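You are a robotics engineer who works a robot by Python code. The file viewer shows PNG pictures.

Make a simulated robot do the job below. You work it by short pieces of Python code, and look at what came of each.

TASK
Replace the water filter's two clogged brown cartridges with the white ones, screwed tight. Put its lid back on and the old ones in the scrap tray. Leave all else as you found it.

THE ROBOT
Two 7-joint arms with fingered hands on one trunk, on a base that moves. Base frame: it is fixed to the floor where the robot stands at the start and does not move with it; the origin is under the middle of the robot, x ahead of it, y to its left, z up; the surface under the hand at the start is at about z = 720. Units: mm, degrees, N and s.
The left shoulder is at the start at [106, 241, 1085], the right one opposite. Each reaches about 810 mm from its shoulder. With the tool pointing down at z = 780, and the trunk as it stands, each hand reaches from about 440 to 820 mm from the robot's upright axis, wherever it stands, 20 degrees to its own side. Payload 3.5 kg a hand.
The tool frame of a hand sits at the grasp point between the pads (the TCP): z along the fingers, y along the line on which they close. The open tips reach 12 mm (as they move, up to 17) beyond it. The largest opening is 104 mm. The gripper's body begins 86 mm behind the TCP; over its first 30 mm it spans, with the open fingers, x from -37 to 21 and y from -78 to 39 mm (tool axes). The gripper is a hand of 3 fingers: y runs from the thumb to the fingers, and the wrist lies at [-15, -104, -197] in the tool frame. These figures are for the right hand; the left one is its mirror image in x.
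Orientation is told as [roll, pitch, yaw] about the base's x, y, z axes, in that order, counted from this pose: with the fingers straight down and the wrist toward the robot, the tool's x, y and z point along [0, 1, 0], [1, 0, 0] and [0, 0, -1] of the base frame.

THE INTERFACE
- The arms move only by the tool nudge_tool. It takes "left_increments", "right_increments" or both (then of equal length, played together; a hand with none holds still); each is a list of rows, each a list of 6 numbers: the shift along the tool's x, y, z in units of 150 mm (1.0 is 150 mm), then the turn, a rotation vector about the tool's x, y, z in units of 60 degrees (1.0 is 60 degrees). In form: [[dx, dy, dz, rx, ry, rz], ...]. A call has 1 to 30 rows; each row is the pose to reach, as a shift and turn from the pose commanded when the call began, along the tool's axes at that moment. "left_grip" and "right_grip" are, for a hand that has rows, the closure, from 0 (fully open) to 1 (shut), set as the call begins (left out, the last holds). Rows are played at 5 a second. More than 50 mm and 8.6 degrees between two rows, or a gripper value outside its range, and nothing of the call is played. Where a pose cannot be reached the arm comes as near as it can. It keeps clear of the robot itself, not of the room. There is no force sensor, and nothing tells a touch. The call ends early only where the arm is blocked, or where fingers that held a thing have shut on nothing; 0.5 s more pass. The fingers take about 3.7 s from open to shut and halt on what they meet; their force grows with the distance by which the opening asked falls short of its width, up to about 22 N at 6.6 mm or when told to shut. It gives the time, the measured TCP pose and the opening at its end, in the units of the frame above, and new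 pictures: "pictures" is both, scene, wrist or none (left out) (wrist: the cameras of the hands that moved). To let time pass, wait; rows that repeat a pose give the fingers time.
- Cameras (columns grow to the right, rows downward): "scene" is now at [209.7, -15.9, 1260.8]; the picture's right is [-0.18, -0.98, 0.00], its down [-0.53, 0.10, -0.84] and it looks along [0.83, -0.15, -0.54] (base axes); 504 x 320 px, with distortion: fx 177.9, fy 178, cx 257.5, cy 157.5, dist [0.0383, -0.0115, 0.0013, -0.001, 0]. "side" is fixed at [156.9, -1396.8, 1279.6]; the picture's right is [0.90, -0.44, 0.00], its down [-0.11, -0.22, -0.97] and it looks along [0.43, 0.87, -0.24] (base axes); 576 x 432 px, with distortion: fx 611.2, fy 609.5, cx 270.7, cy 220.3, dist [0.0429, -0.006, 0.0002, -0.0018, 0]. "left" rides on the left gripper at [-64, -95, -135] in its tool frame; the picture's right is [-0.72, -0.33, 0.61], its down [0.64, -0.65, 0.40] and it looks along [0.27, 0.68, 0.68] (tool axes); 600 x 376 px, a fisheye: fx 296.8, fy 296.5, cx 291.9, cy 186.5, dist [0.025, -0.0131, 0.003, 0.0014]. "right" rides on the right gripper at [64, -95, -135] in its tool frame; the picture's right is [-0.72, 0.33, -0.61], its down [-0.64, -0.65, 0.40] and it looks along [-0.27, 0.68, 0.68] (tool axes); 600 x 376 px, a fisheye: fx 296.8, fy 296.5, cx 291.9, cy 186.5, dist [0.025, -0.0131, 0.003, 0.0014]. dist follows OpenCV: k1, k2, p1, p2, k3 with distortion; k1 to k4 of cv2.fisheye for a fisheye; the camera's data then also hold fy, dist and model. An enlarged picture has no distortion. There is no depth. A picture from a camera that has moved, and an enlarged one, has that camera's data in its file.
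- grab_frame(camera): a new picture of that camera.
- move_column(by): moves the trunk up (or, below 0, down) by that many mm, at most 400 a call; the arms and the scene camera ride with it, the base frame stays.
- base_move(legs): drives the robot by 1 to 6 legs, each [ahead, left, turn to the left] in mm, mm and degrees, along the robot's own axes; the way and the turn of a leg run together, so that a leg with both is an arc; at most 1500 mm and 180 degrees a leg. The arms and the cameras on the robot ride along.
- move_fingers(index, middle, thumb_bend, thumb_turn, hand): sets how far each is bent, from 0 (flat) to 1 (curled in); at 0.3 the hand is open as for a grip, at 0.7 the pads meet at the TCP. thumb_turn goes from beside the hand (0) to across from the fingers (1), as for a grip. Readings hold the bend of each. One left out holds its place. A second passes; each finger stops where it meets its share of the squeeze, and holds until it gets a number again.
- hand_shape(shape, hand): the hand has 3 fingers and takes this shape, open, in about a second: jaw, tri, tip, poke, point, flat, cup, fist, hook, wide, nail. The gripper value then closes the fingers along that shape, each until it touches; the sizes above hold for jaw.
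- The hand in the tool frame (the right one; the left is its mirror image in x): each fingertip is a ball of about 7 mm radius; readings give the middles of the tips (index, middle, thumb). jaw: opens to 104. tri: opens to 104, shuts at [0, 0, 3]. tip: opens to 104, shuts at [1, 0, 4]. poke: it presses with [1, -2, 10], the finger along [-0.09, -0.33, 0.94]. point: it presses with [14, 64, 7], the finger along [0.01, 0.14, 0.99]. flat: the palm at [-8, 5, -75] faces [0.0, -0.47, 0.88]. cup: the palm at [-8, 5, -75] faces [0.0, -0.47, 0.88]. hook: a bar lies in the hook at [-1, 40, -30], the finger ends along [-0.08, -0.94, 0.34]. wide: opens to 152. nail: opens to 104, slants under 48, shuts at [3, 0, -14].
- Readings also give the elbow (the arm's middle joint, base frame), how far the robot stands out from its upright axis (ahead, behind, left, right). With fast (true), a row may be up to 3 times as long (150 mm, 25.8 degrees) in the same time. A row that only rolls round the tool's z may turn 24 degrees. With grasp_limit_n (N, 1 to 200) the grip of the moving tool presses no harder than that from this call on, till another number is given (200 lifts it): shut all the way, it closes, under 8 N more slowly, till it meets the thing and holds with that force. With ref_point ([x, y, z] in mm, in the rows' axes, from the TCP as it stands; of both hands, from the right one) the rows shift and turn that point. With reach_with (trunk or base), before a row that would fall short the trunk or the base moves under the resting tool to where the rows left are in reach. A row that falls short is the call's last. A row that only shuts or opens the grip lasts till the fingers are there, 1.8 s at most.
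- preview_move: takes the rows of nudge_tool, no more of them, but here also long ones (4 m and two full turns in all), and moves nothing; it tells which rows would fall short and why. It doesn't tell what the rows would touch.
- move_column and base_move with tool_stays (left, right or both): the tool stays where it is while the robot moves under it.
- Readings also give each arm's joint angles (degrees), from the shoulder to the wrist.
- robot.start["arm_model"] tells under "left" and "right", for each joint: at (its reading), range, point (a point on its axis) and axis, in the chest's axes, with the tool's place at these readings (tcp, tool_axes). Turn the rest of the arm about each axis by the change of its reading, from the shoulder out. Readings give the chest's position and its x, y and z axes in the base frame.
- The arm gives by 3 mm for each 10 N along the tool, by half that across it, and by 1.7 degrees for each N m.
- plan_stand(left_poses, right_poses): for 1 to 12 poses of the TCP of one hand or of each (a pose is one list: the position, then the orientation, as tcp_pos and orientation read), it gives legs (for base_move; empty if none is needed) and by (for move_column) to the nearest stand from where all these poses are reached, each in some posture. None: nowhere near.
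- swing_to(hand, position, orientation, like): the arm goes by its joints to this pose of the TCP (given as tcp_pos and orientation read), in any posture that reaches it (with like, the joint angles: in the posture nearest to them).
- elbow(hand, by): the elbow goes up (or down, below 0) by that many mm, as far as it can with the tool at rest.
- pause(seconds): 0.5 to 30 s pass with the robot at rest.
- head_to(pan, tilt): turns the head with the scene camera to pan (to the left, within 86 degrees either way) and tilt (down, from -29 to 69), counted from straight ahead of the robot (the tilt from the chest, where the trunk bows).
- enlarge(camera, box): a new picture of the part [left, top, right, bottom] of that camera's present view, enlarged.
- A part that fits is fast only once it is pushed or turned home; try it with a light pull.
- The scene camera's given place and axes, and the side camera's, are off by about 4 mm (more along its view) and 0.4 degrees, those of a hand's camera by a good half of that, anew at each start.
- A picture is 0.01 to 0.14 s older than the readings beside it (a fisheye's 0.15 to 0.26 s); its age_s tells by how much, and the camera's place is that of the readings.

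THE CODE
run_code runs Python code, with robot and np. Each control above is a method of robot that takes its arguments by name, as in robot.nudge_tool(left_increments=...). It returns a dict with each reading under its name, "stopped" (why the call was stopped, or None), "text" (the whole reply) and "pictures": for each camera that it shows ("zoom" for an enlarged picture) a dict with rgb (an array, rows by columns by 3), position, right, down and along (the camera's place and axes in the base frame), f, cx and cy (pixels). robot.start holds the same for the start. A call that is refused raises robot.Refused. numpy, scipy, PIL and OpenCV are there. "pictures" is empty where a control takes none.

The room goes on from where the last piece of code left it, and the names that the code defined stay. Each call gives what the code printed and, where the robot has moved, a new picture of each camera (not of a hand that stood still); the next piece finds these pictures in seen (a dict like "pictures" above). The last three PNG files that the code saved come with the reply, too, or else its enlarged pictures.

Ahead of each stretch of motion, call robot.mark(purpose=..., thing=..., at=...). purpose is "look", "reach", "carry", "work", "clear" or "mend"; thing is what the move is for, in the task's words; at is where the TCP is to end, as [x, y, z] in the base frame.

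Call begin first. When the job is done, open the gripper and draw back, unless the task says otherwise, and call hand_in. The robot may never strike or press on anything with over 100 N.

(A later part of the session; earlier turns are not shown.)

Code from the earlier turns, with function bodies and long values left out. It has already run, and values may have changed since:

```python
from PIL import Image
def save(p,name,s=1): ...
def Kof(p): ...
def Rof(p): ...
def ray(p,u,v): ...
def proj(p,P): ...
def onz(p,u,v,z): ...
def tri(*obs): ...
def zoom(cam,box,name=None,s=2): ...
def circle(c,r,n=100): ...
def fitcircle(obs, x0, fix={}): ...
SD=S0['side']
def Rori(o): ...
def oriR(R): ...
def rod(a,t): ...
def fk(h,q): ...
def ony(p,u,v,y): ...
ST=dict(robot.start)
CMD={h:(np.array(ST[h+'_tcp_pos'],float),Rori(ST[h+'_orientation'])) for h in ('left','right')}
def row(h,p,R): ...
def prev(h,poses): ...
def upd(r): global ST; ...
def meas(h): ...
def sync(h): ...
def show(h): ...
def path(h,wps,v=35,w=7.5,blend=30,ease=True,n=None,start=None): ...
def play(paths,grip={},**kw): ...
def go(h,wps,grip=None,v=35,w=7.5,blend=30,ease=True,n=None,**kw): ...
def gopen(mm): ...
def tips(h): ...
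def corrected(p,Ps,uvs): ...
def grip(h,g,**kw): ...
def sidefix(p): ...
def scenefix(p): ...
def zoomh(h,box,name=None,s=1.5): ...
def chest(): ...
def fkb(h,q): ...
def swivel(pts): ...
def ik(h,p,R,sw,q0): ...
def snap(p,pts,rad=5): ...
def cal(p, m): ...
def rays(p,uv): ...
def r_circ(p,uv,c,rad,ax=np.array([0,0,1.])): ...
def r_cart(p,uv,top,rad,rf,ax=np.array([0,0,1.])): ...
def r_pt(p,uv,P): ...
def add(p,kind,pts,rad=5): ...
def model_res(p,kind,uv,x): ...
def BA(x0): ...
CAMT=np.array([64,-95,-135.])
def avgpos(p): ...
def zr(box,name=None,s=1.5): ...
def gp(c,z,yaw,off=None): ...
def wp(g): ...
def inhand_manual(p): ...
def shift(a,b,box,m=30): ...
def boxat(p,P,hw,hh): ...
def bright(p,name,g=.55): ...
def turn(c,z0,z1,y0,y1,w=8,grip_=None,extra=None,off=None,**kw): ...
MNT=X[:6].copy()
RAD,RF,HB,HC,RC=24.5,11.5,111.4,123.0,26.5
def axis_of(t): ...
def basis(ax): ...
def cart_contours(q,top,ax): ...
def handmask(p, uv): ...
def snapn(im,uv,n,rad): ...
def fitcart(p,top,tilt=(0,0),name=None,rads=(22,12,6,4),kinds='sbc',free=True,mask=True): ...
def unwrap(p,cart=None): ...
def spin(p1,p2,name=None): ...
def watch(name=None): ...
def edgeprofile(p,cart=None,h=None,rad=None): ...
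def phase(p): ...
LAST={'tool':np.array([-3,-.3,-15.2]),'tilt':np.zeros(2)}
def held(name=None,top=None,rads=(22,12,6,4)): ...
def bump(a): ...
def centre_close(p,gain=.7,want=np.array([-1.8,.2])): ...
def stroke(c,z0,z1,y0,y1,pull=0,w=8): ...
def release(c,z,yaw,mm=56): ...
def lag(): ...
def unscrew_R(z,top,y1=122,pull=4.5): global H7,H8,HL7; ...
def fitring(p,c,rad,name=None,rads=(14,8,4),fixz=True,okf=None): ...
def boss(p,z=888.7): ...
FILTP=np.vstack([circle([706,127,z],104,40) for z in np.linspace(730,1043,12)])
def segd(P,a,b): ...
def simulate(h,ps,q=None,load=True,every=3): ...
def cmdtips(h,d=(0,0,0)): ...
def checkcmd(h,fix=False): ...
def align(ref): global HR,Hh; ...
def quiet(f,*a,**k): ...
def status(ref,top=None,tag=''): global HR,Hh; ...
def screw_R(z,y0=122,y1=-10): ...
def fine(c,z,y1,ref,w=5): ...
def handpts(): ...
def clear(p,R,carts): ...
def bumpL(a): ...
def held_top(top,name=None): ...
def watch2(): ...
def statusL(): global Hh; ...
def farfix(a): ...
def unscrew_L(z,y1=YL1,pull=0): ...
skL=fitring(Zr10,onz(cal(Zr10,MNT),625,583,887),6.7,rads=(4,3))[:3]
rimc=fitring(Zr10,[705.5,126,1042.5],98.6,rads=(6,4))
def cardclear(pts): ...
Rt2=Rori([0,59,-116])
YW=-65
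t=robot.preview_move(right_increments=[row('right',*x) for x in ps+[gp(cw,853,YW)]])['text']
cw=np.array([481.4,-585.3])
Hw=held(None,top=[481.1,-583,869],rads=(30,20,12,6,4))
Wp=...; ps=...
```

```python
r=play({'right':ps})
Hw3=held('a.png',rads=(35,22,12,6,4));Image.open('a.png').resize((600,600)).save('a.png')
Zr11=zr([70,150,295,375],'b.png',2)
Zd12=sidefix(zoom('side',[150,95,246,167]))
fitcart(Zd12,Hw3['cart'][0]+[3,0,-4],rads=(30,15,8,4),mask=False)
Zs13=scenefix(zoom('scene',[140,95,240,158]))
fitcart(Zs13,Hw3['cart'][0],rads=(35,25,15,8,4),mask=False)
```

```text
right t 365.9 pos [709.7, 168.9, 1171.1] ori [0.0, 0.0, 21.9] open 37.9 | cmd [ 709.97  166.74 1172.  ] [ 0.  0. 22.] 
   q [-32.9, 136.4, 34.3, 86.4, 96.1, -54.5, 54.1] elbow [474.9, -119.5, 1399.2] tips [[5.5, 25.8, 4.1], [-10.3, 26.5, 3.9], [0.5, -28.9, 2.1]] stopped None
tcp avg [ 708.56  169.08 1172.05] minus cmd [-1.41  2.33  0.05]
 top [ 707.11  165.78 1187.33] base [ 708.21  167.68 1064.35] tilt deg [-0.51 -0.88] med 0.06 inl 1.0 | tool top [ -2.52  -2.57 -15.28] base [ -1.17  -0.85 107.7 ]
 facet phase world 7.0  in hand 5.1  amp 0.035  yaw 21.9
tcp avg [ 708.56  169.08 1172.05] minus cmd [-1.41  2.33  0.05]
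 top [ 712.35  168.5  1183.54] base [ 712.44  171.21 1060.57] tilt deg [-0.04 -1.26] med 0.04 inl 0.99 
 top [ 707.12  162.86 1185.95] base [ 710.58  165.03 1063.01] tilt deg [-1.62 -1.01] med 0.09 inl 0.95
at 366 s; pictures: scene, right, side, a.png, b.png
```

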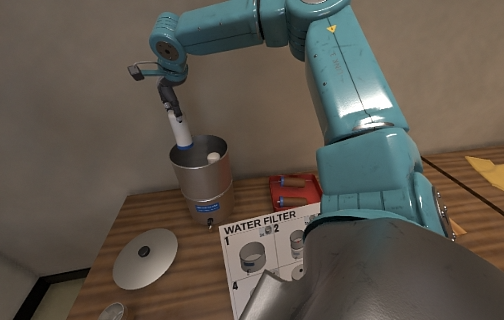

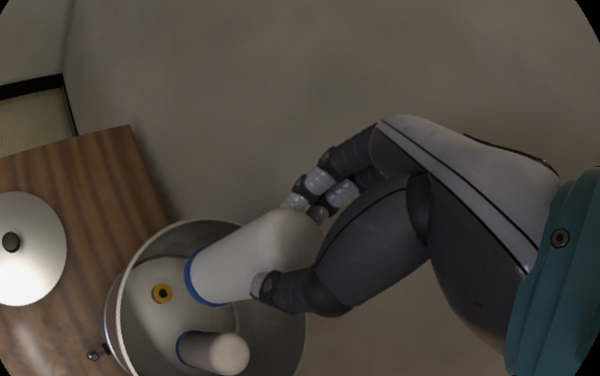

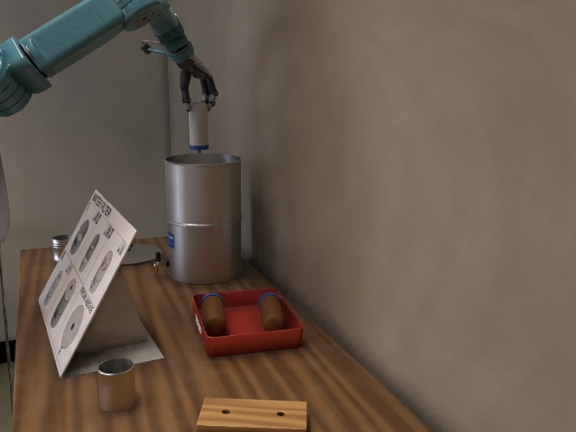

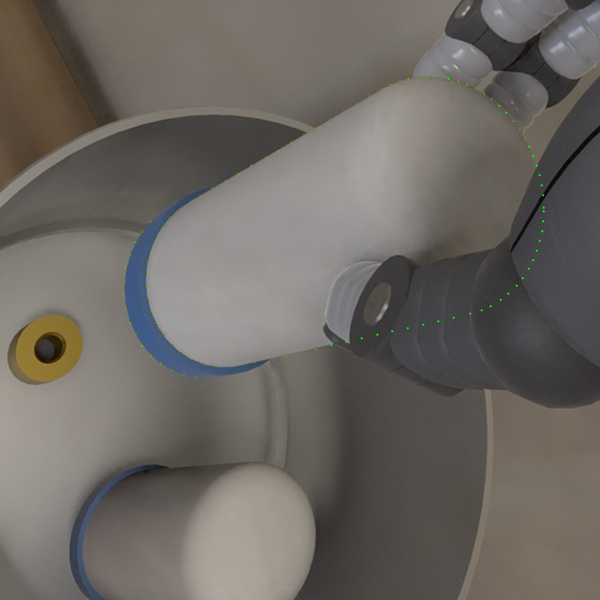

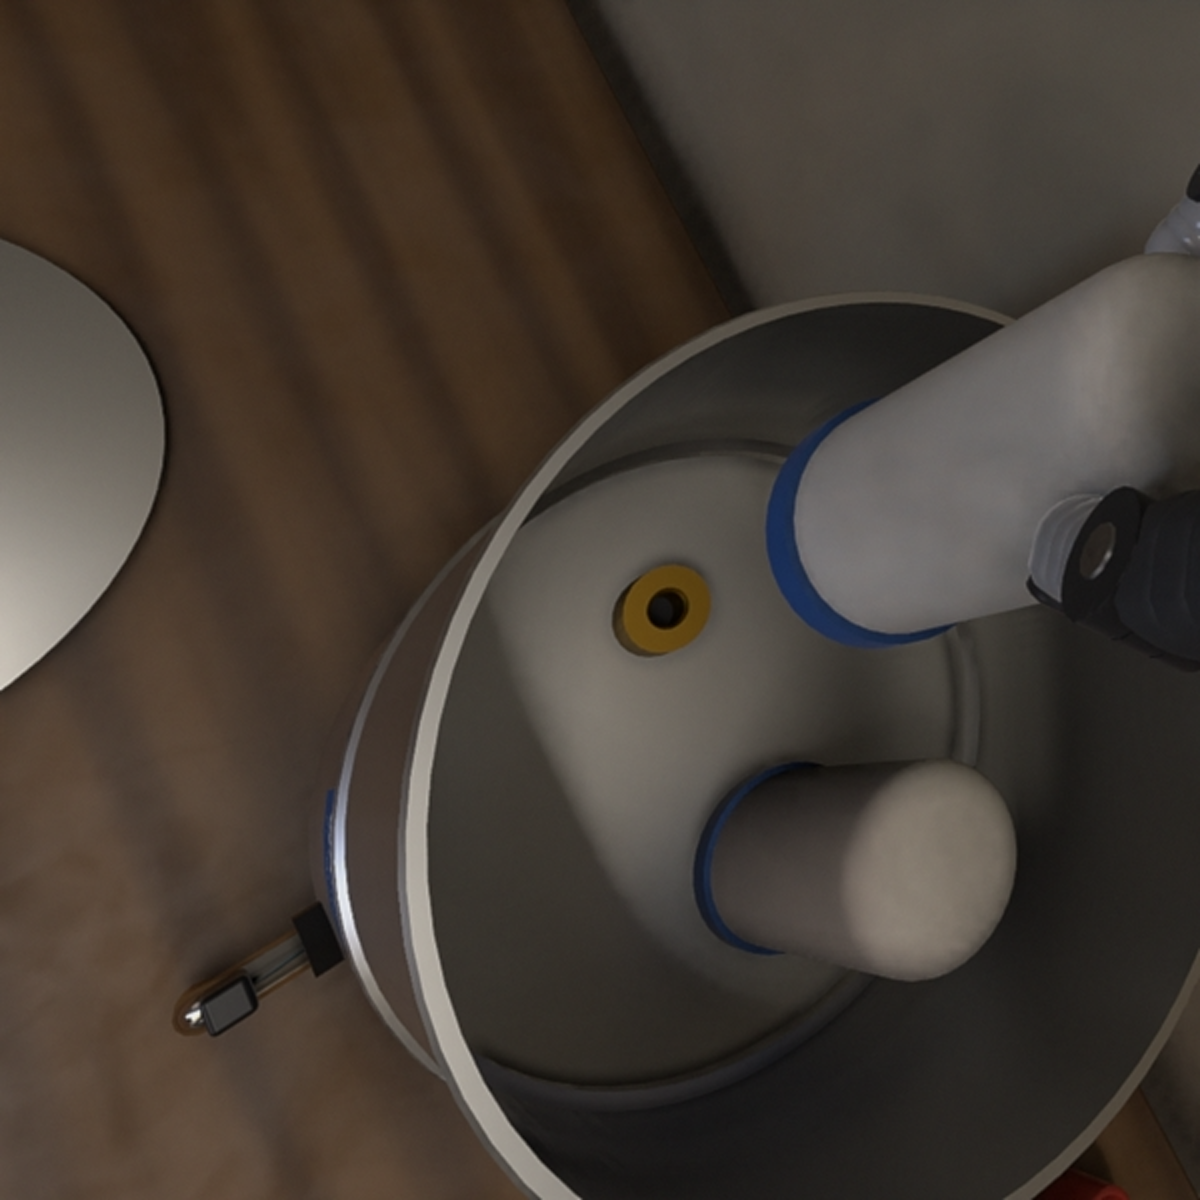

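```python
tw,aw=fitcart(Zr11,[698,82,1011]);bw2=tw-aw*HC
skL2=fitring(Zr11,onz(cal(Zr11,MNT),667,608,887),6.7,rads=(4,3))[:3];print('socket',skL2,'rel white base',skL2-bw2)
rimc2=fitring(Zr11,[705.5,126,1042.5],98.6,rads=(6,4));print('rel rim',skL2[:2]-rimc2[:2],skL[:2]-rimc[:2])
SKL=(skL+skL2)[:2]/2
ys=list(range(25,-80,-10))+[-76]
print(ys,robot.preview_move(right_increments=[row('right',*gp(SKL,z_,22)) for z_ in (1100,1050,1003)]+[row('right',*gp(SKL,1000,a)) for a in ys])['text'])
for sw in (110,130,150,170):
    q=np.array(ST['right_joint angles'])
    for a in (25,-10,-40,-60,-76):
        q,e,pts=ik('right',*gp(SKL,1000,a),sw,q);print(sw,a,q.round(0),round(e,1))
```

```text
top [ 698.16   82.77 1012.51] base [698.68  82.8  889.51] tilt deg [-0.24 -0.01] med 0.04 inl 0.92 | tool top [-76.21 -41.84 159.54] base [-76.37 -41.35 282.54]
 ring [711.31 170.05 887.     6.59] med 0.01
socket [711.31 170.05 887.  ] rel white base [12.64 87.25 -2.51]
 ring [ 704.72  126.   1042.5    98.53] med 0.04
rel rim [ 6.59 44.04] [ 6.64 43.38]
[25, 15, 5, -5, -15, -25, -35, -45, -55, -65, -75, -76] right hand would fall short: row 11, 12, 13, 14, 15 (row 11: joint 1, 2 at its end (1 is at the shoulder); short by 2.0 mm and 11.0 degrees; another posture of the arm reaches the last pose; with reach_with the robot looks for a place from which the rows are in reach)
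right fingertips at the last pose, as now bent (base frame): [[725.0, 148.0, 996.0], [709.0, 142.0, 996.0], [706.0, 199.0, 997.0]]
110 25 [-67. 125.  58.  91.  64. -51.  66.] 0.0
110 -10 [-71. 135.  62.  85.  62. -75.  99.] 0.0
110 -40 [-76. 145.  66.  69.  70. -91. 118.] 0.0
110 -60 [-79. 153.  68.  52.  76. -99. 126.] 0.0
110 -76 [ -83.  162.   69.   30.   80. -104.  128.] 0.0
130 25 [-52. 135.  31.  91.  72. -37.  74.] 0.0
130 -10 [-58. 143.  38.  85.  75. -62. 105.] 0.0
130 -40 [-65. 151.  43.  69.  86. -79. 120.] 0.0
130 -60 [-71. 158.  46.  52.  94. -90. 127.] 0.0
130 -76 [-79. 165.  49.  30.  99. -99. 128.] 0.0
150 25 [-46. 147.  13.  91.  80. -23.  81.] 0.0
150 -10 [-51. 154.  19.  85.  87. -48. 108.] 0.0
150 -40 [-59. 161.  24.  69. 103. -68. 119.] 0.0
150 -60 [-66. 165.  27.  52. 112. -81. 125.] 0.0
150 -76 [-75. 169.  29.  30. 118. -94. 126.] 0.0
170 25 [-44. 161.  -3.  91.  88.  -8.  87.] 0.0
170 -10 [-48. 167.   3.  85. 103. -34. 106.] 0.0
170 -40 [-56. 171.   6.  69. 121. -57. 114.] 0.0
170 -60 [-64. 173.   8.  52. 131. -73. 120.] 0.0
170 -76 [-74. 174.   9.  30. 137. -89. 123.] 0.0
at 366 s; pictures: scene, side
```

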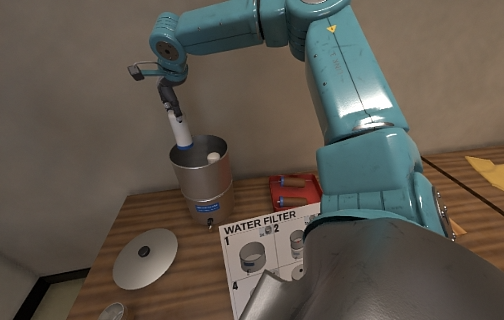

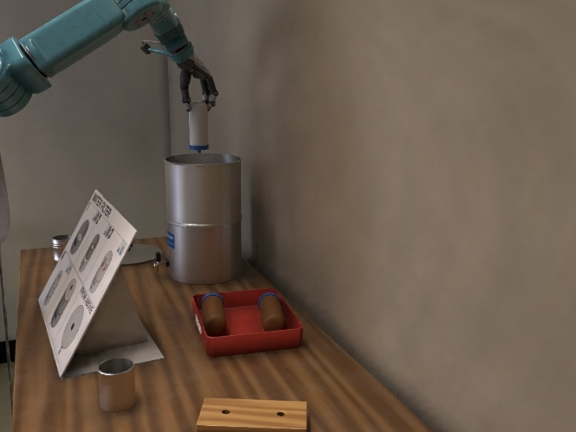

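```python
qa0=np.array(ST['right_joint angles'])
for PA in ([710,167,1200],[695,100,1230]):
  qa=quiet(simulate,'right',path('right',[PA]))
  print('start',PA,qa.round(0))
  for sw in (45,60,75,90):
    PB=gp([708,160],1200,22)
    qb,e,pts=ik('right',*PB,sw,[100,52,-70,87,59,-95,50]);out=[]
    for t in np.linspace(0,1,21):
        p,R,pts,_=fkb('right',qa+(qb-qa)*t);tip=p+R@[0,0,120];cam=p+R@CAMT
        out.append((tip[2],max(tip[0]+28-.089*tip[1],p[0]+70-.089*p[1],pts[5][0]+62-.089*pts[5][1]),np.degrees(np.arccos(-R[2,2])),segd(p[None],np.array(PA,float),PB[0]),p[1],cardclear(pts)))
    o=np.array(out);print('  ',sw,qb.round(0),'min tip z %.0f max x %.0f max tilt %.0f off line %.0f min y %.0f card %.0f'%(o[:,0].min(),o[:,1].max(),o[:,2].max(),o[:,3].max(),o[:,4].min(),o[:,5].min()))
```

```text
start [710, 167, 1200] [-31. 137.  36.  84.  99. -58.  50.]
code74:11: RuntimeWarning: invalid value encountered in arccos
  out.append((tip[2],max(tip[0]+28-.089*tip[1],p[0]+70-.089*p[1],pts[5][0]+62-.089*pts[5][1]),np.degrees(np.arccos(-R[2,2])),segd(p[None],np.array(PA,float),PB[0]),p[1],cardclear(pts)))
   45 [  82.   43.  -33.   85.   42. -107.   34.] min tip z 982 max x 853 max tilt nan off line 307 min y -137 card 124
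   60 [ 92.  50. -51.  85.  54. -99.  41.] min tip z 985 max x 850 max tilt nan off line 302 min y -133 card 146
   75 [106.  54. -74.  85.  66. -90.  46.] min tip z 981 max x 849 max tilt nan off line 303 min y -133 card 162
   90 [123.  55. -99.  85.  76. -80.  50.] min tip z 971 max x 849 max tilt nan off line 305 min y -135 card 170
start [695, 100, 1230] [-19. 127.  32.  92.  98. -64.  46.]
   45 [  82.   43.  -33.   85.   42. -107.   34.] min tip z 995 max x 830 max tilt nan off line 223 min y -105 card 125
   60 [ 92.  50. -51.  85.  54. -99.  41.] min tip z 997 max x 824 max tilt nan off line 216 min y -100 card 146
   75 [106.  54. -74.  85.  66. -90.  46.] min tip z 995 max x 821 max tilt nan off line 213 min y -96 card 162
   90 [123.  55. -99.  85.  76. -80.  50.] min tip z 986 max x 818 max tilt nan off line 212 min y -94 card 170
at 366 s; pictures: none, as the robot has not moved
```

```python
def swingcheck(qa,qb,PA,PBp):
    out=[]
    for t in np.linspace(0,1,31):
        p,R,pts,_=fkb('right',qa+(qb-qa)*t);tip=p+R@[0,0,108]
        out.append((tip[2]-12,max(tip[0]+28-.089*tip[1],p[0]+70-.089*p[1],pts[5][0]+62-.089*pts[5][1]),np.degrees(np.arccos(min(1,-R[2,2]))),segd(p[None],np.array(PA,float),PBp),segd(FILTP,p,tip)-27,cardclear(pts)))
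    o=np.array(out);print('  ',qb.round(0),'min tip z %.0f max x %.0f max tilt %.0f off line %.0f filter %.0f card %.0f'%(o[:,0].min(),o[:,1].max(),o[:,2].max(),o[:,3].max(),o[:,4].min(),o[:,5].min()))
for PA in ([650,60,1225,0,0,15],[660,-30,1215,0,0,10],[660,-90,1205,0,0,5]):
  qa=quiet(simulate,'right',path('right',[[705,155,1205,0,0,22],PA]))
  print('start',PA,qa.round(0))
  for PB in (gp([700,140],1215,20),gp([680,70],1225,15)):
    for sw in (55,75):
      qb,e,pts=ik('right',*PB,sw,[100,52,-70,87,59,-95,50]);swingcheck(qa,qb,PA[:3],PB[0])
```

```text
start [650, 60, 1225, 0, 0, 15] [ -6. 121.  26. 107.  91. -72.  60.]
   [  89.   50.  -44.   88.   52. -105.   41.] min tip z 1028 max x 794 max tilt 13 off line 148 filter -19 card 148
   [109.  57. -75.  88.  67. -93.  48.] min tip z 1021 max x 782 max tilt 19 off line 141 filter -20 card 169
   [  86.   61.  -39.   99.   57. -110.   45.] min tip z 1056 max x 770 max tilt 9 off line 136 filter 5 card 161
   [116.  68. -80.  99.  71. -96.  52.] min tip z 1044 max x 762 max tilt 16 off line 137 filter -10 card 183
start [660, -30, 1215, 0, 0, 10] [ 15. 103.  15. 110.  82. -86.  53.]
   [  89.   50.  -44.   88.   52. -105.   41.] min tip z 1035 max x 778 max tilt 11 off line 73 filter -18 card 147
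   [109.  57. -75.  88.  67. -93.  48.] min tip z 1029 max x 764 max tilt 15 off line 74 filter -20 card 165
   [  86.   61.  -39.   99.   57. -110.   45.] min tip z 1057 max x 758 max tilt 8 off line 46 filter 7 card 159
   [116.  68. -80.  99.  71. -96.  52.] min tip z 1048 max x 748 max tilt 12 off line 53 filter -6 card 179
start [660, -90, 1205, 0, 0, 5] [  27.   78.   23.  112.   62. -112.   41.]
   [  89.   50.  -44.   88.   52. -105.   41.] min tip z 1051 max x 762 max tilt 9 off line 42 filter -6 card 125
   [109.  57. -75.  88.  67. -93.  48.] min tip z 1054 max x 756 max tilt 9 off line 38 filter -4 card 135
   [  86.   61.  -39.   99.   57. -110.   45.] min tip z 1070 max x 747 max tilt 5 off line 25 filter 19 card 134
   [116.  68. -80.  99.  71. -96.  52.] min tip z 1074 max x 743 max tilt 5 off line 22 filter 19 card 140
at 366 s; pictures: none, as the robot has not moved
```

```python
PA=[655,-45,1255,0,0,12];PB=gp([680,70],1265,18)
print(prev('right',[[705,155,1205,0,0,22],PA]))
robot.mark(purpose='mend',thing='second white cartridge',at=PB[0].round(1).tolist())
r=go('right',[[705,158,1205,0,0,22],PA],v=40,blend=25)
qa=np.array(ST['right_joint angles'])
for sw in (60,70,80):
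    qb,e,pts=ik('right',*PB,sw,[100,52,-70,87,59,-95,50]);swingcheck(qa,qb,PA[:3],PB[0])
```

```text
every row is in reach
right fingertips at the last pose, as now bent (base frame): [[679.0, -33.0, 1251.0], [683.0, -50.0, 1251.0], [626.0, -50.0, 1252.0]]
right t 368.0 pos [653.6, -44.5, 1255.4] ori [0.1, 0.3, 12.1] open 38.0 | cmd [ 655.  -45. 1255.] [ 0.  0. 12.] 
   q [16.2, 104.6, 20.6, 105.4, 86.0, -90.1, 46.0] elbow [426.0, -292.5, 1328.7] tips [[5.5, 25.8, 4.1], [-10.3, 26.5, 3.9], [0.5, -28.9, 2.1]] stopped None
   [ 103.   62.  -55.   94.   65. -107.   43.] min tip z 1084 max x 757 max tilt 12 off line 61 filter 33 card 174
   [ 118.   65.  -75.   94.   72. -100.   46.] min tip z 1080 max x 752 max tilt 14 off line 64 filter 26 card 181
   [135.  66. -98.  94.  79. -93.  48.] min tip z 1073 max x 747 max tilt 17 off line 71 filter 17 card 185
at 368 s; pictures: scene, right, side
```

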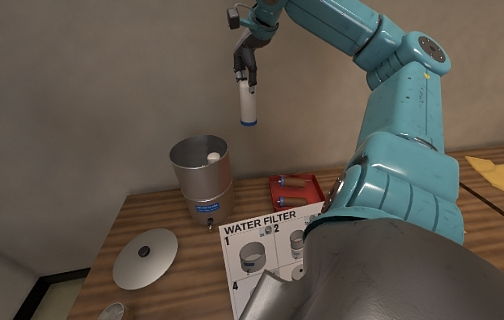

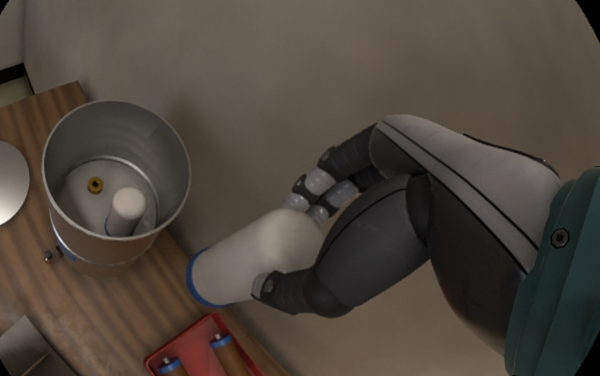

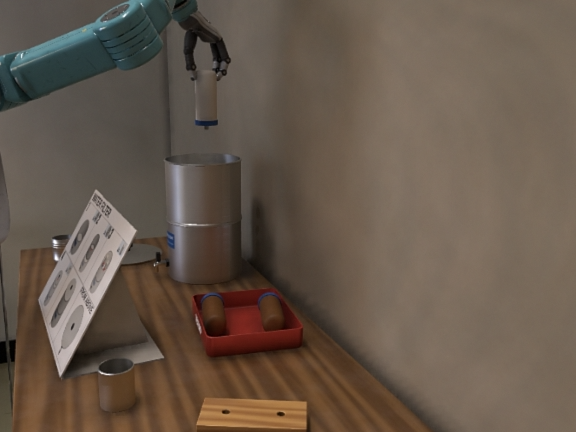

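```python
PB=(np.array([675,55,1275.]),Rori([0,0,18]))
qb,e,pts=ik('right',*PB,64,[100,52,-70,87,59,-95,50]);swingcheck(qa,qb,PA[:3],PB[0])
try:
    r=upd(robot.swing_to(hand='right',position=PB[0].tolist(),orientation=[0,0,18],like=qb.tolist()))
    CMD['right']=PB;show('right');checkcmd('right',fix=False)
    ys=list(range(25,-80,-20))+[-76]
    t=robot.preview_move(right_increments=[row('right',*gp(SKL,z_,22)) for z_ in (1180,1100,1050,1003)]+[row('right',*gp(SKL,1000,a)) for a in ys])['text'];print(t)
    if t.startswith('every') and not r['stopped']:
        robot.mark(purpose='carry',thing='second white cartridge',at=[710,171,1006])
        r=go('right',[wp(gp([708,155],1205,22)),wp(gp([711.3,168],1150,23))],v=38,blend=30)
        Hw3=held('a.png',rads=(35,22,12,6,4))
        Zr12=zr([70,150,295,375],None,2)
except robot.Refused as ex: print('refused',ex)
```

```text
[ 113.   66.  -65.   94.   70. -105.   43.] min tip z 1089 max x 752 max tilt 12 off line 55 filter 41 card 181
refused it found no way there; nothing moved
at 368 s; pictures: scene, side
```

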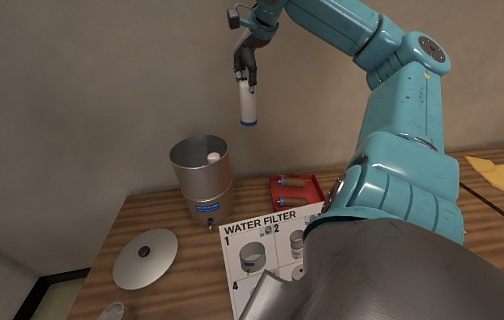

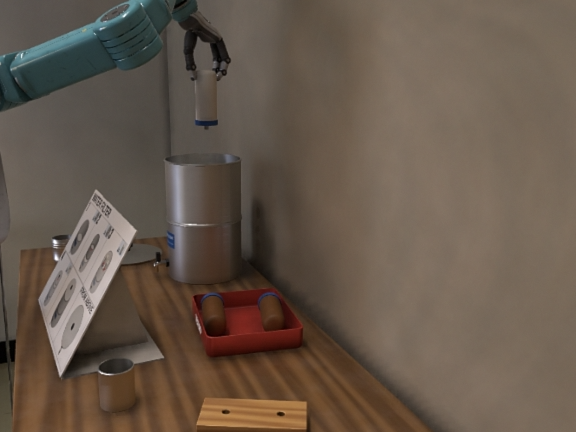

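```python
for P in ([675,55,1275,0,0,18],[675,55,1255,0,0,25],[675,20,1255,0,0,25],[690,70,1255,0,0,25]):
  for sw in (40,48,56):
    qb,e,pts=ik('right',np.array(P[:3],float),Rori(P[3:]),sw,[90,52,-40,87,59,-95,50])
    print(P,sw,'min tcp z %.0f'%min(fkb('right',qa+(qb-qa)*t)[0][2] for t in np.linspace(0,1,31)),end='');swingcheck(qa,qb,PA[:3],np.array(P[:3],float))
```

```text
[675, 55, 1275, 0, 0, 18] 40 min tcp z 1212   [  88.   54.  -27.   94.   51. -121.   33.] min tip z 1093 max x 763 max tilt 8 off line 56 filter 51 card 157
[675, 55, 1275, 0, 0, 18] 48 min tcp z 1212   [  94.   59.  -37.   94.   58. -116.   37.] min tip z 1093 max x 759 max tilt 9 off line 53 filter 49 card 166
[675, 55, 1275, 0, 0, 18] 56 min tcp z 1210   [ 102.   63.  -50.   94.   64. -110.   41.] min tip z 1092 max x 755 max tilt 11 off line 52 filter 46 card 174
[675, 55, 1255, 0, 0, 25] 40 min tcp z 1210   [  82.   56.  -23.   96.   55. -117.   29.] min tip z 1090 max x 759 max tilt 7 off line 54 filter 44 card 154
[675, 55, 1255, 0, 0, 25] 48 min tcp z 1210   [  87.   61.  -33.   96.   61. -111.   32.] min tip z 1091 max x 756 max tilt 8 off line 52 filter 44 card 164
[675, 55, 1255, 0, 0, 25] 56 min tcp z 1209   [  96.   66.  -46.   96.   67. -106.   35.] min tip z 1090 max x 753 max tilt 9 off line 52 filter 42 card 174
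[675, 20, 1255, 0, 0, 25] 40 min tcp z 1220   [  79.   62.  -19.   98.   59. -116.   27.] min tip z 1101 max x 755 max tilt 5 off line 46 filter 62 card 159
[675, 20, 1255, 0, 0, 25] 48 min tcp z 1220   [  85.   67.  -30.   98.   65. -110.   30.] min tip z 1101 max x 752 max tilt 6 off line 44 filter 61 card 170
[675, 20, 1255, 0, 0, 25] 56 min tcp z 1218   [  95.   72.  -45.   98.   71. -105.   33.] min tip z 1099 max x 750 max tilt 7 off line 43 filter 58 card 180
[690, 70, 1255, 0, 0, 25] 40 min tcp z 1204   [  84.   54.  -25.   92.   52. -115.   27.] min tip z 1085 max x 772 max tilt 8 off line 65 filter 36 card 152
[690, 70, 1255, 0, 0, 25] 48 min tcp z 1204   [  89.   58.  -35.   92.   59. -110.   31.] min tip z 1085 max x 768 max tilt 9 off line 62 filter 35 card 162
[690, 70, 1255, 0, 0, 25] 56 min tcp z 1203   [  97.   62.  -48.   92.   65. -105.   34.] min tip z 1084 max x 764 max tilt 10 off line 61 filter 32 card 171
at 368 s; pictures: none, as the robot has not moved
```

```python
PB=(np.array([675,20,1255.]),Rori([0,0,25]))
qb,e,pts=ik('right',*PB,52,[90,60,-40,95,59,-105,33])
try:
    r=upd(robot.swing_to(hand='right',position=PB[0].tolist(),orientation=[0,0,25],like=qb.tolist()))
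    CMD['right']=PB;show('right');checkcmd('right',fix=False)
    ys=list(range(25,-80,-20))+[-76]
    t=robot.preview_move(right_increments=[row('right',*gp(SKL,z_,22)) for z_ in (1180,1100,1050,1003)]+[row('right',*gp(SKL,1000,a)) for a in ys])['text'];print(t)
    if t.startswith('every') and not r['stopped']:
        robot.mark(purpose='carry',thing='second white cartridge',at=[710,171,1006])
        r=go('right',[wp(gp([708,155],1205,23)),wp(gp([711.3,168],1150,23))],v=38,blend=30)
        Hw3=held('a.png',rads=(35,22,12,6,4))
        Zr12=zr([70,150,295,375],None,2)
except robot.Refused as ex: print('refused',ex)
```

```text
refused it found no way there; nothing moved
at 368 s; pictures: scene, side
```

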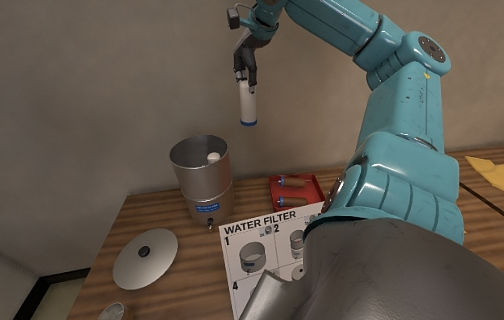

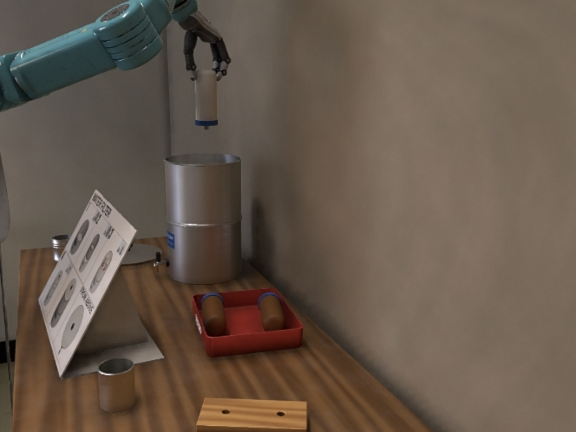

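```python
def selfmotion(q,pose,n=14,d=-2.5):
    sw=swivel(fkb('right',q)[2])
    for k in range(n*5):
        sw+=d/5;q,e,pts=ik('right',*pose,sw,q)
        if k%10==9: print('   sw %.0f'%sw,q.round(0),pts[3].round(0))
    return q
print(swivel(fkb('right',qa)[2]));selfmotion(qa,CMD['right'])
for P in ([680,-40,1215,0,0,22],[680,-20,1215,0,0,22]):
    q1=quiet(simulate,'right',path('right',[P]));print(P,q1.round(0));selfmotion(q1,(np.array(P[:3],float),Rori(P[3:])))
```

```text
80.86393610621019
   sw 76 [ 10. 101.  30. 106.  83. -94.  46.] [ 436. -291. 1311.]
   sw 71 [ -5.  98.  48. 106.  80. -98.  45.] [ 445. -285. 1296.]
   sw 66 [ -34.   96.   80.  106.   77. -102.   44.] [ 455. -278. 1281.]
   sw 61 [ -69.   97.  118.  106.   74. -106.   43.] [ 463. -270. 1267.]
   sw 56 [ -91.   99.  142.  106.   71. -110.   42.] [ 472. -260. 1254.]
   sw 51 [-101.  102.  156.  106.   67. -114.   40.] [ 480. -249. 1241.]
   sw 46 [-106.  106.  164.  106.   63. -118.   38.] [ 487. -236. 1229.]
[680, -40, 1215, 0, 0, 22] [ 15.  97.  18. 103.  83. -84.  34.]
   sw 72 [ -3.  94.  40. 103.  80. -88.  33.] [ 446. -290. 1274.]
   sw 67 [-68.  93. 108. 104.  77. -92.  32.] [ 453. -283. 1258.]
   sw 62 [-110.   95.  153.  104.   74.  -96.   31.] [ 460. -276. 1244.]
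   sw 57 [-120.   99.  166.  104.   71. -100.   30.] [ 467. -267. 1229.]
   sw 52 [-124.  103.  173.  104.   68. -104.   29.] [ 474. -256. 1216.]
   sw 47 [-125.  106.  178.  104.   65. -108.   27.] [ 480. -244. 1203.]
   sw 42 [-125.  110.  181.  104.   61. -111.   25.] [ 486. -231. 1192.]
[680, -20, 1215, 0, 0, 22] [  9. 103.  20. 103.  86. -79.  37.]
   sw 80 [  0.  99.  32. 103.  83. -83.  37.] [ 445. -285. 1299.]
   sw 75 [-18.  97.  53. 103.  80. -87.  36.] [ 452. -280. 1283.]
   sw 70 [-54.  95.  92. 103.  77. -91.  35.] [ 459. -275. 1268.]
   sw 65 [-88.  97. 129. 103.  74. -95.  34.] [ 466. -267. 1252.]
   sw 60 [-106.  100.  150.  103.   71.  -99.   33.] [ 473. -259. 1238.]
   sw 55 [-114.  103.  161.  103.   68. -102.   32.] [ 479. -249. 1224.]
   sw 50 [-118.  107.  168.  103.   65. -106.   30.] [ 485. -237. 1211.]
at 368 s; pictures: none, as the robot has not moved
```

```python
def trial(W):
    ps=path('right',W+[wp(gp([708,155],1200,23)),wp(gp([711.3,168],1150,23))],v=30,blend=25)
    q=quiet(simulate,'right',ps)
    t=robot.preview_move(right_increments=[row('right',*x) for x in ps+[gp(SKL,1003,23),gp(SKL,1000,-30),gp(SKL,1000,-76)]])['text'].split('\n')[0]
    print(W,len(ps),q.round(0),t[:110]);return ps
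for W in ([[655,-60,1205,0,0,12]],[[655,-80,1200,0,0,12]],[[655,-100,1195,0,0,15]],[[660,-70,1200,0,0,30]],[[655,-125,1195,0,0,15]],[[630,-80,1200,0,0,25]],[[660,-100,1195,0,0,35]]):
    trial(W);print('    at waypoint',quiet(simulate,'right',path('right',W,v=30)).round(0))
```

```text
[[655, -60, 1205, 0, 0, 12]] 13 [-35. 136.  33.  88.  94. -51.  55.] right hand would fall short: row 16 (row 16: joint 1, 2 at its end (1 is at the shoulder); short by 2.0 mm and
    at waypoint [  25.   84.   20.  112.   70. -103.   43.]
[[655, -80, 1200, 0, 0, 12]] 14 [-34. 136.  32.  88.  95. -51.  55.] right hand would fall short: row 17 (row 17: joint 1, 2 at its end (1 is at the shoulder); short by 2.0 mm and
    at waypoint [  24.   77.   27.  113.   64. -110.   36.]
[[655, -100, 1195, 0, 0, 15]] 15 [-34. 137.  31.  88.  96. -50.  55.] every row is in reach
    at waypoint [  22.   71.   34.  112.   62. -113.   28.]
[[660, -70, 1200, 0, 0, 30]] 14 [-33. 138.  29.  88.  97. -49.  55.] every row is in reach
    at waypoint [  24.   76.   28.  107.   73. -104.   19.]
[[655, -125, 1195, 0, 0, 15]] 17 [  75.   45.  -34.   88.   42. -101.   36.] every row is in reach
    at waypoint [  21.   69.   40.  111.   59. -117.   22.]
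[[630, -80, 1200, 0, 0, 25]] 15 [-33. 138.  29.  88.  97. -49.  55.] every row is in reach
    at waypoint [  24.   71.   35.  115.   69. -114.   24.]
[[660, -100, 1195, 0, 0, 35]] 16 [  76.   45.  -35.   88.   43. -100.   36.] every row is in reach
    at waypoint [  23.   70.   37.  105.   71. -110.    7.]
at 368 s; pictures: scene, side
```

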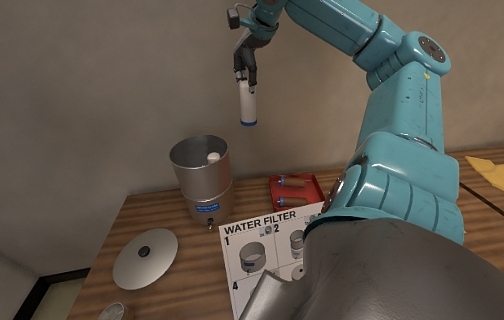

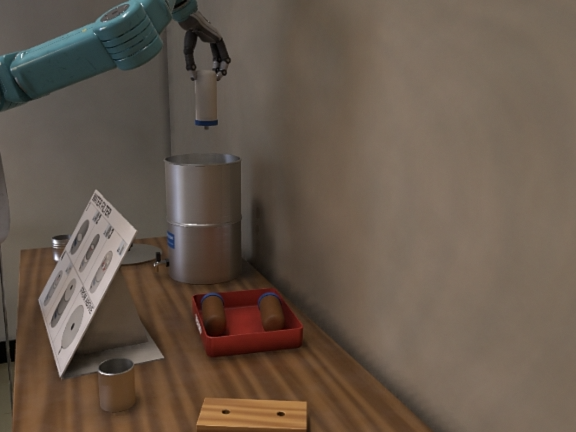

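```python
robot.mark(purpose='mend',thing='second white cartridge',at=[660,-100,1195])
r=go('right',[[660,-100,1195,0,0,35]],v=30)
ps=path('right',[wp(gp([706,150],1197,23)),wp(gp([711.3,168],1150,23))],v=34,blend=25)
q=simulate('right',ps,every=3)
t=robot.preview_move(right_increments=[row('right',*x) for x in ps+[gp(SKL,1003,23),gp(SKL,1000,-30),gp(SKL,1000,-76)]])['text'];print(t)
if t.startswith('every') and q[1]<90:
    robot.mark(purpose='carry',thing='second white cartridge',at=[710,171,1006])
    r=play({'right':ps})
    Hw3=held('a.png',rads=(35,22,12,6,4))
    Zr12=zr([70,150,295,375],None,2)
```

```text
right t 369.5 pos [658.8, -100.3, 1192.1] ori [-0.2, 0.1, 34.9] open 38.0 | cmd [ 660. -100. 1195.] [ 0.  0. 35.] 
   q [18.6, 71.9, 39.1, 105.0, 72.1, -107.6, 7.7] elbow [446.3, -278.3, 1169.9] tips [[5.5, 25.8, 4.1], [-10.3, 26.5, 3.9], [0.5, -28.9, 2.1]] stopped None
0 [ 662.  -87. 1195.] q [  20.   74.   35.  105.   73. -105.   11.] err 0 elb [ 450. -279. 1179.] card 118 filt 95 wall 91
3 [ 679.    4. 1196.] q [  7. 106.  15. 104.  91. -69.  32.] err 0 elb [ 437. -282. 1329.] card 242 filt 22 wall 81
6 [ 696.  102. 1197.] q [-18. 127.  26.  95.  98. -56.  45.] err 0 elb [ 455. -191. 1404.] card 253 filt 61 wall 70
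9 [ 709.  166. 1161.] q [-31. 138.  29.  88.  98. -50.  54.] err 0 elb [ 472. -122. 1408.] card 252 filt 38 wall 61
10 [ 710.  170. 1150.] q [-33. 138.  29.  88.  97. -49.  55.] err 0 elb [ 475. -117. 1405.] card 252 filt 33 wall 61
every row is in reach
right fingertips at the last pose, as now bent (base frame): [[725.0, 148.0, 996.0], [709.0, 143.0, 996.0], [706.0, 200.0, 997.0]]
at 369 s; pictures: scene, right, side
```

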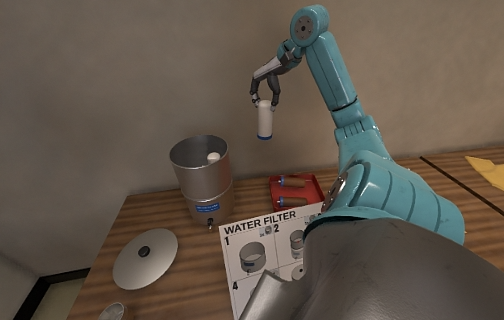

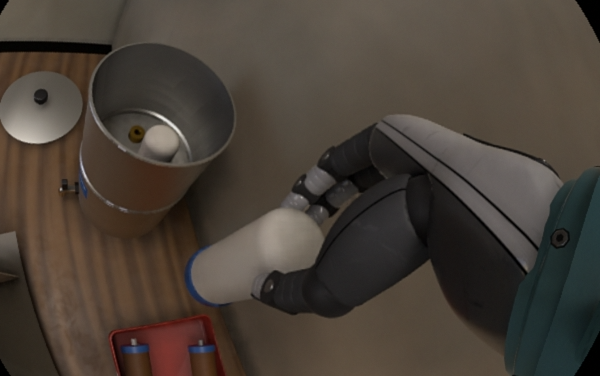

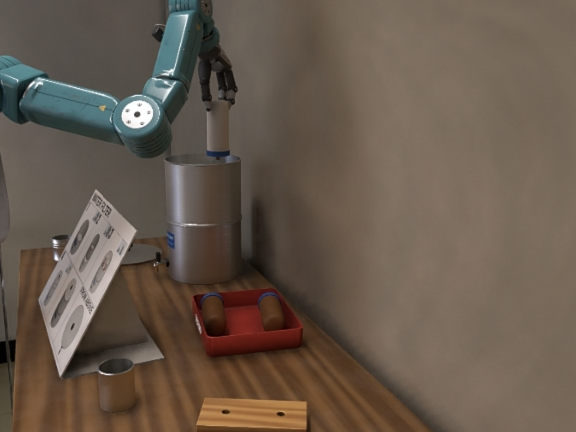

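```python
qc=np.array(ST['right_joint angles'])
for W in ([[705,-60,1188,0,0,35]],[[715,-50,1185,0,0,45]],[[690,-30,1188,0,0,55]],[[700,-60,1190,0,0,20]],[[725,-70,1185,0,0,35]],[[680,0,1190,0,0,60]]):
    ps=trial(W)
    print('     with 5 deg more swivel',quiet(simulate,'right',ps,ik('right',*CMD['right'],swivel(fkb('right',qc)[2])+3,qc)[0]).round(0))
```

```text
[[705, -60, 1188, 0, 0, 35]] 13 [-32. 139.  27.  88.  99. -47.  55.] every row is in reach
     with 5 deg more swivel [-33. 138.  30.  88.  97. -49.  55.]
[[715, -50, 1185, 0, 0, 45]] 13 [-30. 142.  23.  88. 102. -44.  54.] every row is in reach
     with 5 deg more swivel [-32. 140.  26.  88. 100. -46.  55.]
[[690, -30, 1188, 0, 0, 55]] 13 [-29. 144.  20.  88. 106. -42.  53.] every row is in reach
     with 5 deg more swivel [-31. 142.  23.  88. 102. -44.  54.]
[[700, -60, 1190, 0, 0, 20]] 13 [-34. 137.  31.  88.  96. -50.  55.] every row is in reach
     with 5 deg more swivel [-35. 136.  33.  88.  94. -51.  55.]
[[725, -70, 1185, 0, 0, 35]] 14 [-32. 140.  26.  88. 100. -46.  55.] every row is in reach
     with 5 deg more swivel [-33. 138.  29.  88.  97. -48.  55.]
[[680, 0, 1190, 0, 0, 60]] 13 [-29. 146.  18.  88. 108. -40.  52.] every row is in reach
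     with 5 deg more swivel [-30. 143.  21.  88. 104. -43.  54.]
at 369 s; pictures: scene, side
```

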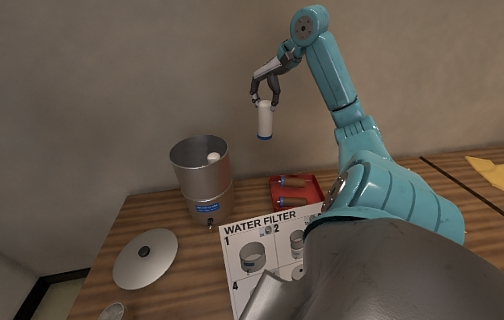

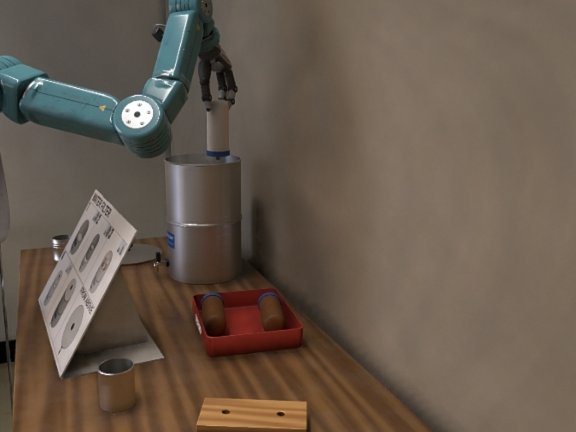

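```python
for P in ([680,20,1225,0,0,28],[680,-10,1215,0,0,30],[690,70,1235,0,0,25]):
  for sw in (44,52):
    qb,e,pts=ik('right',np.array(P[:3],float),Rori(P[3:]),sw,[80,60,-30,97,59,-105,30]);print(P,sw,end='');swingcheck(qc,qb,CMD['right'][0],np.array(P[:3],float))
s0=swivel(fkb('right',qc)[2]);ps=path('right',[wp(gp([706,150],1197,23)),wp(gp([711.3,168],1150,23))],v=34,blend=25)
for d in (3,6,9):
    q1,e,pts=ik('right',*CMD['right'],s0-d,qc);print(d,q1.round(0),pts[3].round(0));simulate('right',ps,q1,every=3)
```

```text
[680, 20, 1225, 0, 0, 28] 44   [  71.   65.  -17.  100.   61. -110.   26.] min tip z 1071 max x 748 max tilt 3 off line 15 filter 38 card 108
[680, 20, 1225, 0, 0, 28] 52   [  77.   70.  -27.  100.   67. -104.   29.] min tip z 1073 max x 748 max tilt 2 off line 11 filter 40 card 108
[680, -10, 1215, 0, 0, 30] 44   [  61.   69.   -7.  101.   65. -108.   21.] min tip z 1073 max x 751 max tilt 1 off line 8 filter 46 card 108
[680, -10, 1215, 0, 0, 30] 52   [  65.   75.  -16.  101.   70. -102.   24.] min tip z 1074 max x 751 max tilt 1 off line 5 filter 46 card 108
[690, 70, 1235, 0, 0, 25] 44   [  81.   56.  -27.   94.   54. -111.   29.] min tip z 1061 max x 755 max tilt 6 off line 30 filter 17 card 104
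[690, 70, 1235, 0, 0, 25] 52   [  87.   61.  -37.   94.   61. -106.   33.] min tip z 1066 max x 754 max tilt 6 off line 26 filter 20 card 108
3 [  24.   70.   36.  105.   70. -110.    7.] [ 454. -269. 1164.]
0 [ 662.  -87. 1195.] q [  25.   72.   32.  105.   71. -108.   10.] err 0 elb [ 455. -270. 1171.] card 111 filt 95 wall 91
3 [ 679.    4. 1196.] q [  60.   73.  -13.  104.   68. -101.   26.] err 0 elb [ 485. -236. 1204.] card 152 filt 22 wall 81
6 [ 696.  102. 1197.] q [  76.   54.  -28.   95.   51. -107.   32.] err 0 elb [ 520. -136. 1198.] card 158 filt 61 wall 70
9 [ 709.  166. 1161.] q [  77.   45.  -34.   88.   43. -102.   36.] err 0 elb [ 522.  -88. 1187.] card 149 filt 38 wall 61
10 [ 710.  170. 1150.] q [  75.   45.  -34.   88.   42. -101.   36.] err 0 elb [ 521.  -87. 1181.] card 144 filt 33 wall 61
6 [  27.   68.   35.  105.   68. -112.    6.] [ 458. -261. 1158.]
0 [ 662.  -87. 1195.] q [  29.   69.   31.  105.   69. -110.    9.] err 0 elb [ 460. -261. 1163.] card 106 filt 95 wall 91
3 [ 679.    4. 1196.] q [  58.   69.   -8.  104.   65. -104.   24.] err 0 elb [ 490. -224. 1192.] card 141 filt 22 wall 81
6 [ 696.  102. 1197.] q [  74.   52.  -25.   95.   49. -108.   30.] err 0 elb [ 520. -128. 1191.] card 153 filt 61 wall 70
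9 [ 709.  166. 1161.] q [  75.   43.  -31.   88.   41. -103.   34.] err 0 elb [ 521.  -82. 1181.] card 144 filt 38 wall 61
10 [ 710.  170. 1150.] q [  74.   43.  -31.   88.   40. -102.   35.] err 0 elb [ 520.  -82. 1175.] card 138 filt 33 wall 61
9 [  31.   66.   34.  105.   66. -114.    5.] [ 463. -252. 1153.]
0 [ 662.  -87. 1195.] q [  32.   67.   30.  105.   67. -113.    8.] err 0 elb [ 465. -251. 1157.] card 101 filt 95 wall 91
3 [ 679.    4. 1196.] q [  57.   65.   -4.  104.   61. -108.   22.] err 0 elb [ 494. -211. 1180.] card 132 filt 22 wall 81
6 [ 696.  102. 1197.] q [  73.   50.  -22.   95.   47. -110.   29.] err 0 elb [ 520. -121. 1185.] card 147 filt 61 wall 70
9 [ 709.  166. 1161.] q [  74.   42.  -28.   88.   39. -104.   33.] err 0 elb [ 520.  -76. 1175.] card 138 filt 38 wall 61
10 [ 710.  170. 1150.] q [  73.   41.  -28.   88.   38. -103.   33.] err 0 elb [ 518.  -76. 1169.] card 133 filt 33 wall 61
at 369 s; pictures: none, as the robot has not moved
```

```python
PB=(np.array([680,5,1220.]),Rori([0,0,29]))
qb,e,pts=ik('right',*PB,50,[70,68,-20,100,65,-105,26]);print(qb)
robot.mark(purpose='carry',thing='second white cartridge',at=[710,171,1006])
try:
    r=upd(robot.swing_to(hand='right',position=PB[0].tolist(),orientation=[0,0,29],like=qb.tolist()))
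    CMD['right']=PB;show('right');checkcmd('right')
except robot.Refused as ex:
    print('refused',ex);r=upd(robot.elbow(hand='right',by=-15));show('right')
ps=path('right',[wp(gp([706,150],1200,23)),wp(gp([711.3,168],1150,23))],v=34,blend=25)
q=simulate('right',ps,every=5)
t=robot.preview_move(right_increments=[row('right',*x) for x in ps+[gp(SKL,1003,23),gp(SKL,1000,-30),gp(SKL,1000,-76)]])['text'];print(t)
if t.startswith('every') and q[1]<90 and not r['stopped']:
    r=play({'right':ps})
    Hw3=held('a.png',rads=(35,22,12,6,4))
    Zr12=zr([70,150,295,375],None,2)
```

```text
[  69.91   71.18  -19.55  100.83   67.35 -104.33   25.71]
right t 371.9 pos [680.7, 5.0, 1219.6] ori [-0.1, 0.0, 28.9] open 37.4 | cmd [ 680.    5. 1220.] [ 0.  0. 29.] 
   q [76.1, 74.6, -29.0, 100.5, 70.8, -100.5, 27.2] elbow [489.4, -232.8, 1227.9] tips [[4.7, 25.9, 4.9], [-10.3, 26.5, 3.9], [0.5, -28.9, 2.1]] stopped None
robot cmd [ 680.29    4.79 1219.85] [ 0.01  0.   28.99] mine [ 680.    5. 1220.] [ 0.  0. 29.]
0 [ 682.   18. 1218.] q [  77.   72.  -30.  100.   69. -101.   28.] err 0 elb [ 492. -224. 1227.] card 176 filt 40 wall 78
5 [ 707.  158. 1182.] q [  84.   49.  -42.   87.   50. -101.   38.] err 0 elb [ 524. -102. 1213.] card 169 filt 52 wall 63
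7 [ 710.  170. 1150.] q [ 80.  48. -43.  88.  48. -97.  39.] err 0 elb [ 523. -101. 1198.] card 158 filt 33 wall 61
every row is in reach
right fingertips at the last pose, as now bent (base frame): [[724.0, 147.0, 996.0], [709.0, 142.0, 996.0], [706.0, 199.0, 997.0]]
right t 373.9 pos [709.9, 170.7, 1149.4] ori [-0.3, 0.0, 22.9] open 37.4 | cmd [ 710.24  169.72 1150.  ] [ 0.  0. 23.] 
   q [79.3, 47.5, -41.8, 87.6, 46.9, -97.7, 39.3] elbow [522.5, -98.3, 1193.9] tips [[4.7, 25.9, 4.9], [-10.3, 26.5, 3.9], [0.5, -28.9, 2.1]] stopped None
tcp avg [ 709.65  171.33 1149.37] minus cmd [-0.6   1.61 -0.63]
 top [ 707.99  168.32 1164.13] base [ 709.57  168.89 1041.14] tilt deg [-0.74 -0.27] med 0.07 inl 0.99 | tool top [ -2.21  -2.7  -14.75] base [ -1.65  -1.02 108.24]
 facet phase world 8.1  in hand 5.2  amp 0.043  yaw 22.9
tcp avg [ 709.65  171.33 1149.37] minus cmd [-0.6   1.61 -0.63]
at 374 s; pictures: scene, right, side, a.png
```

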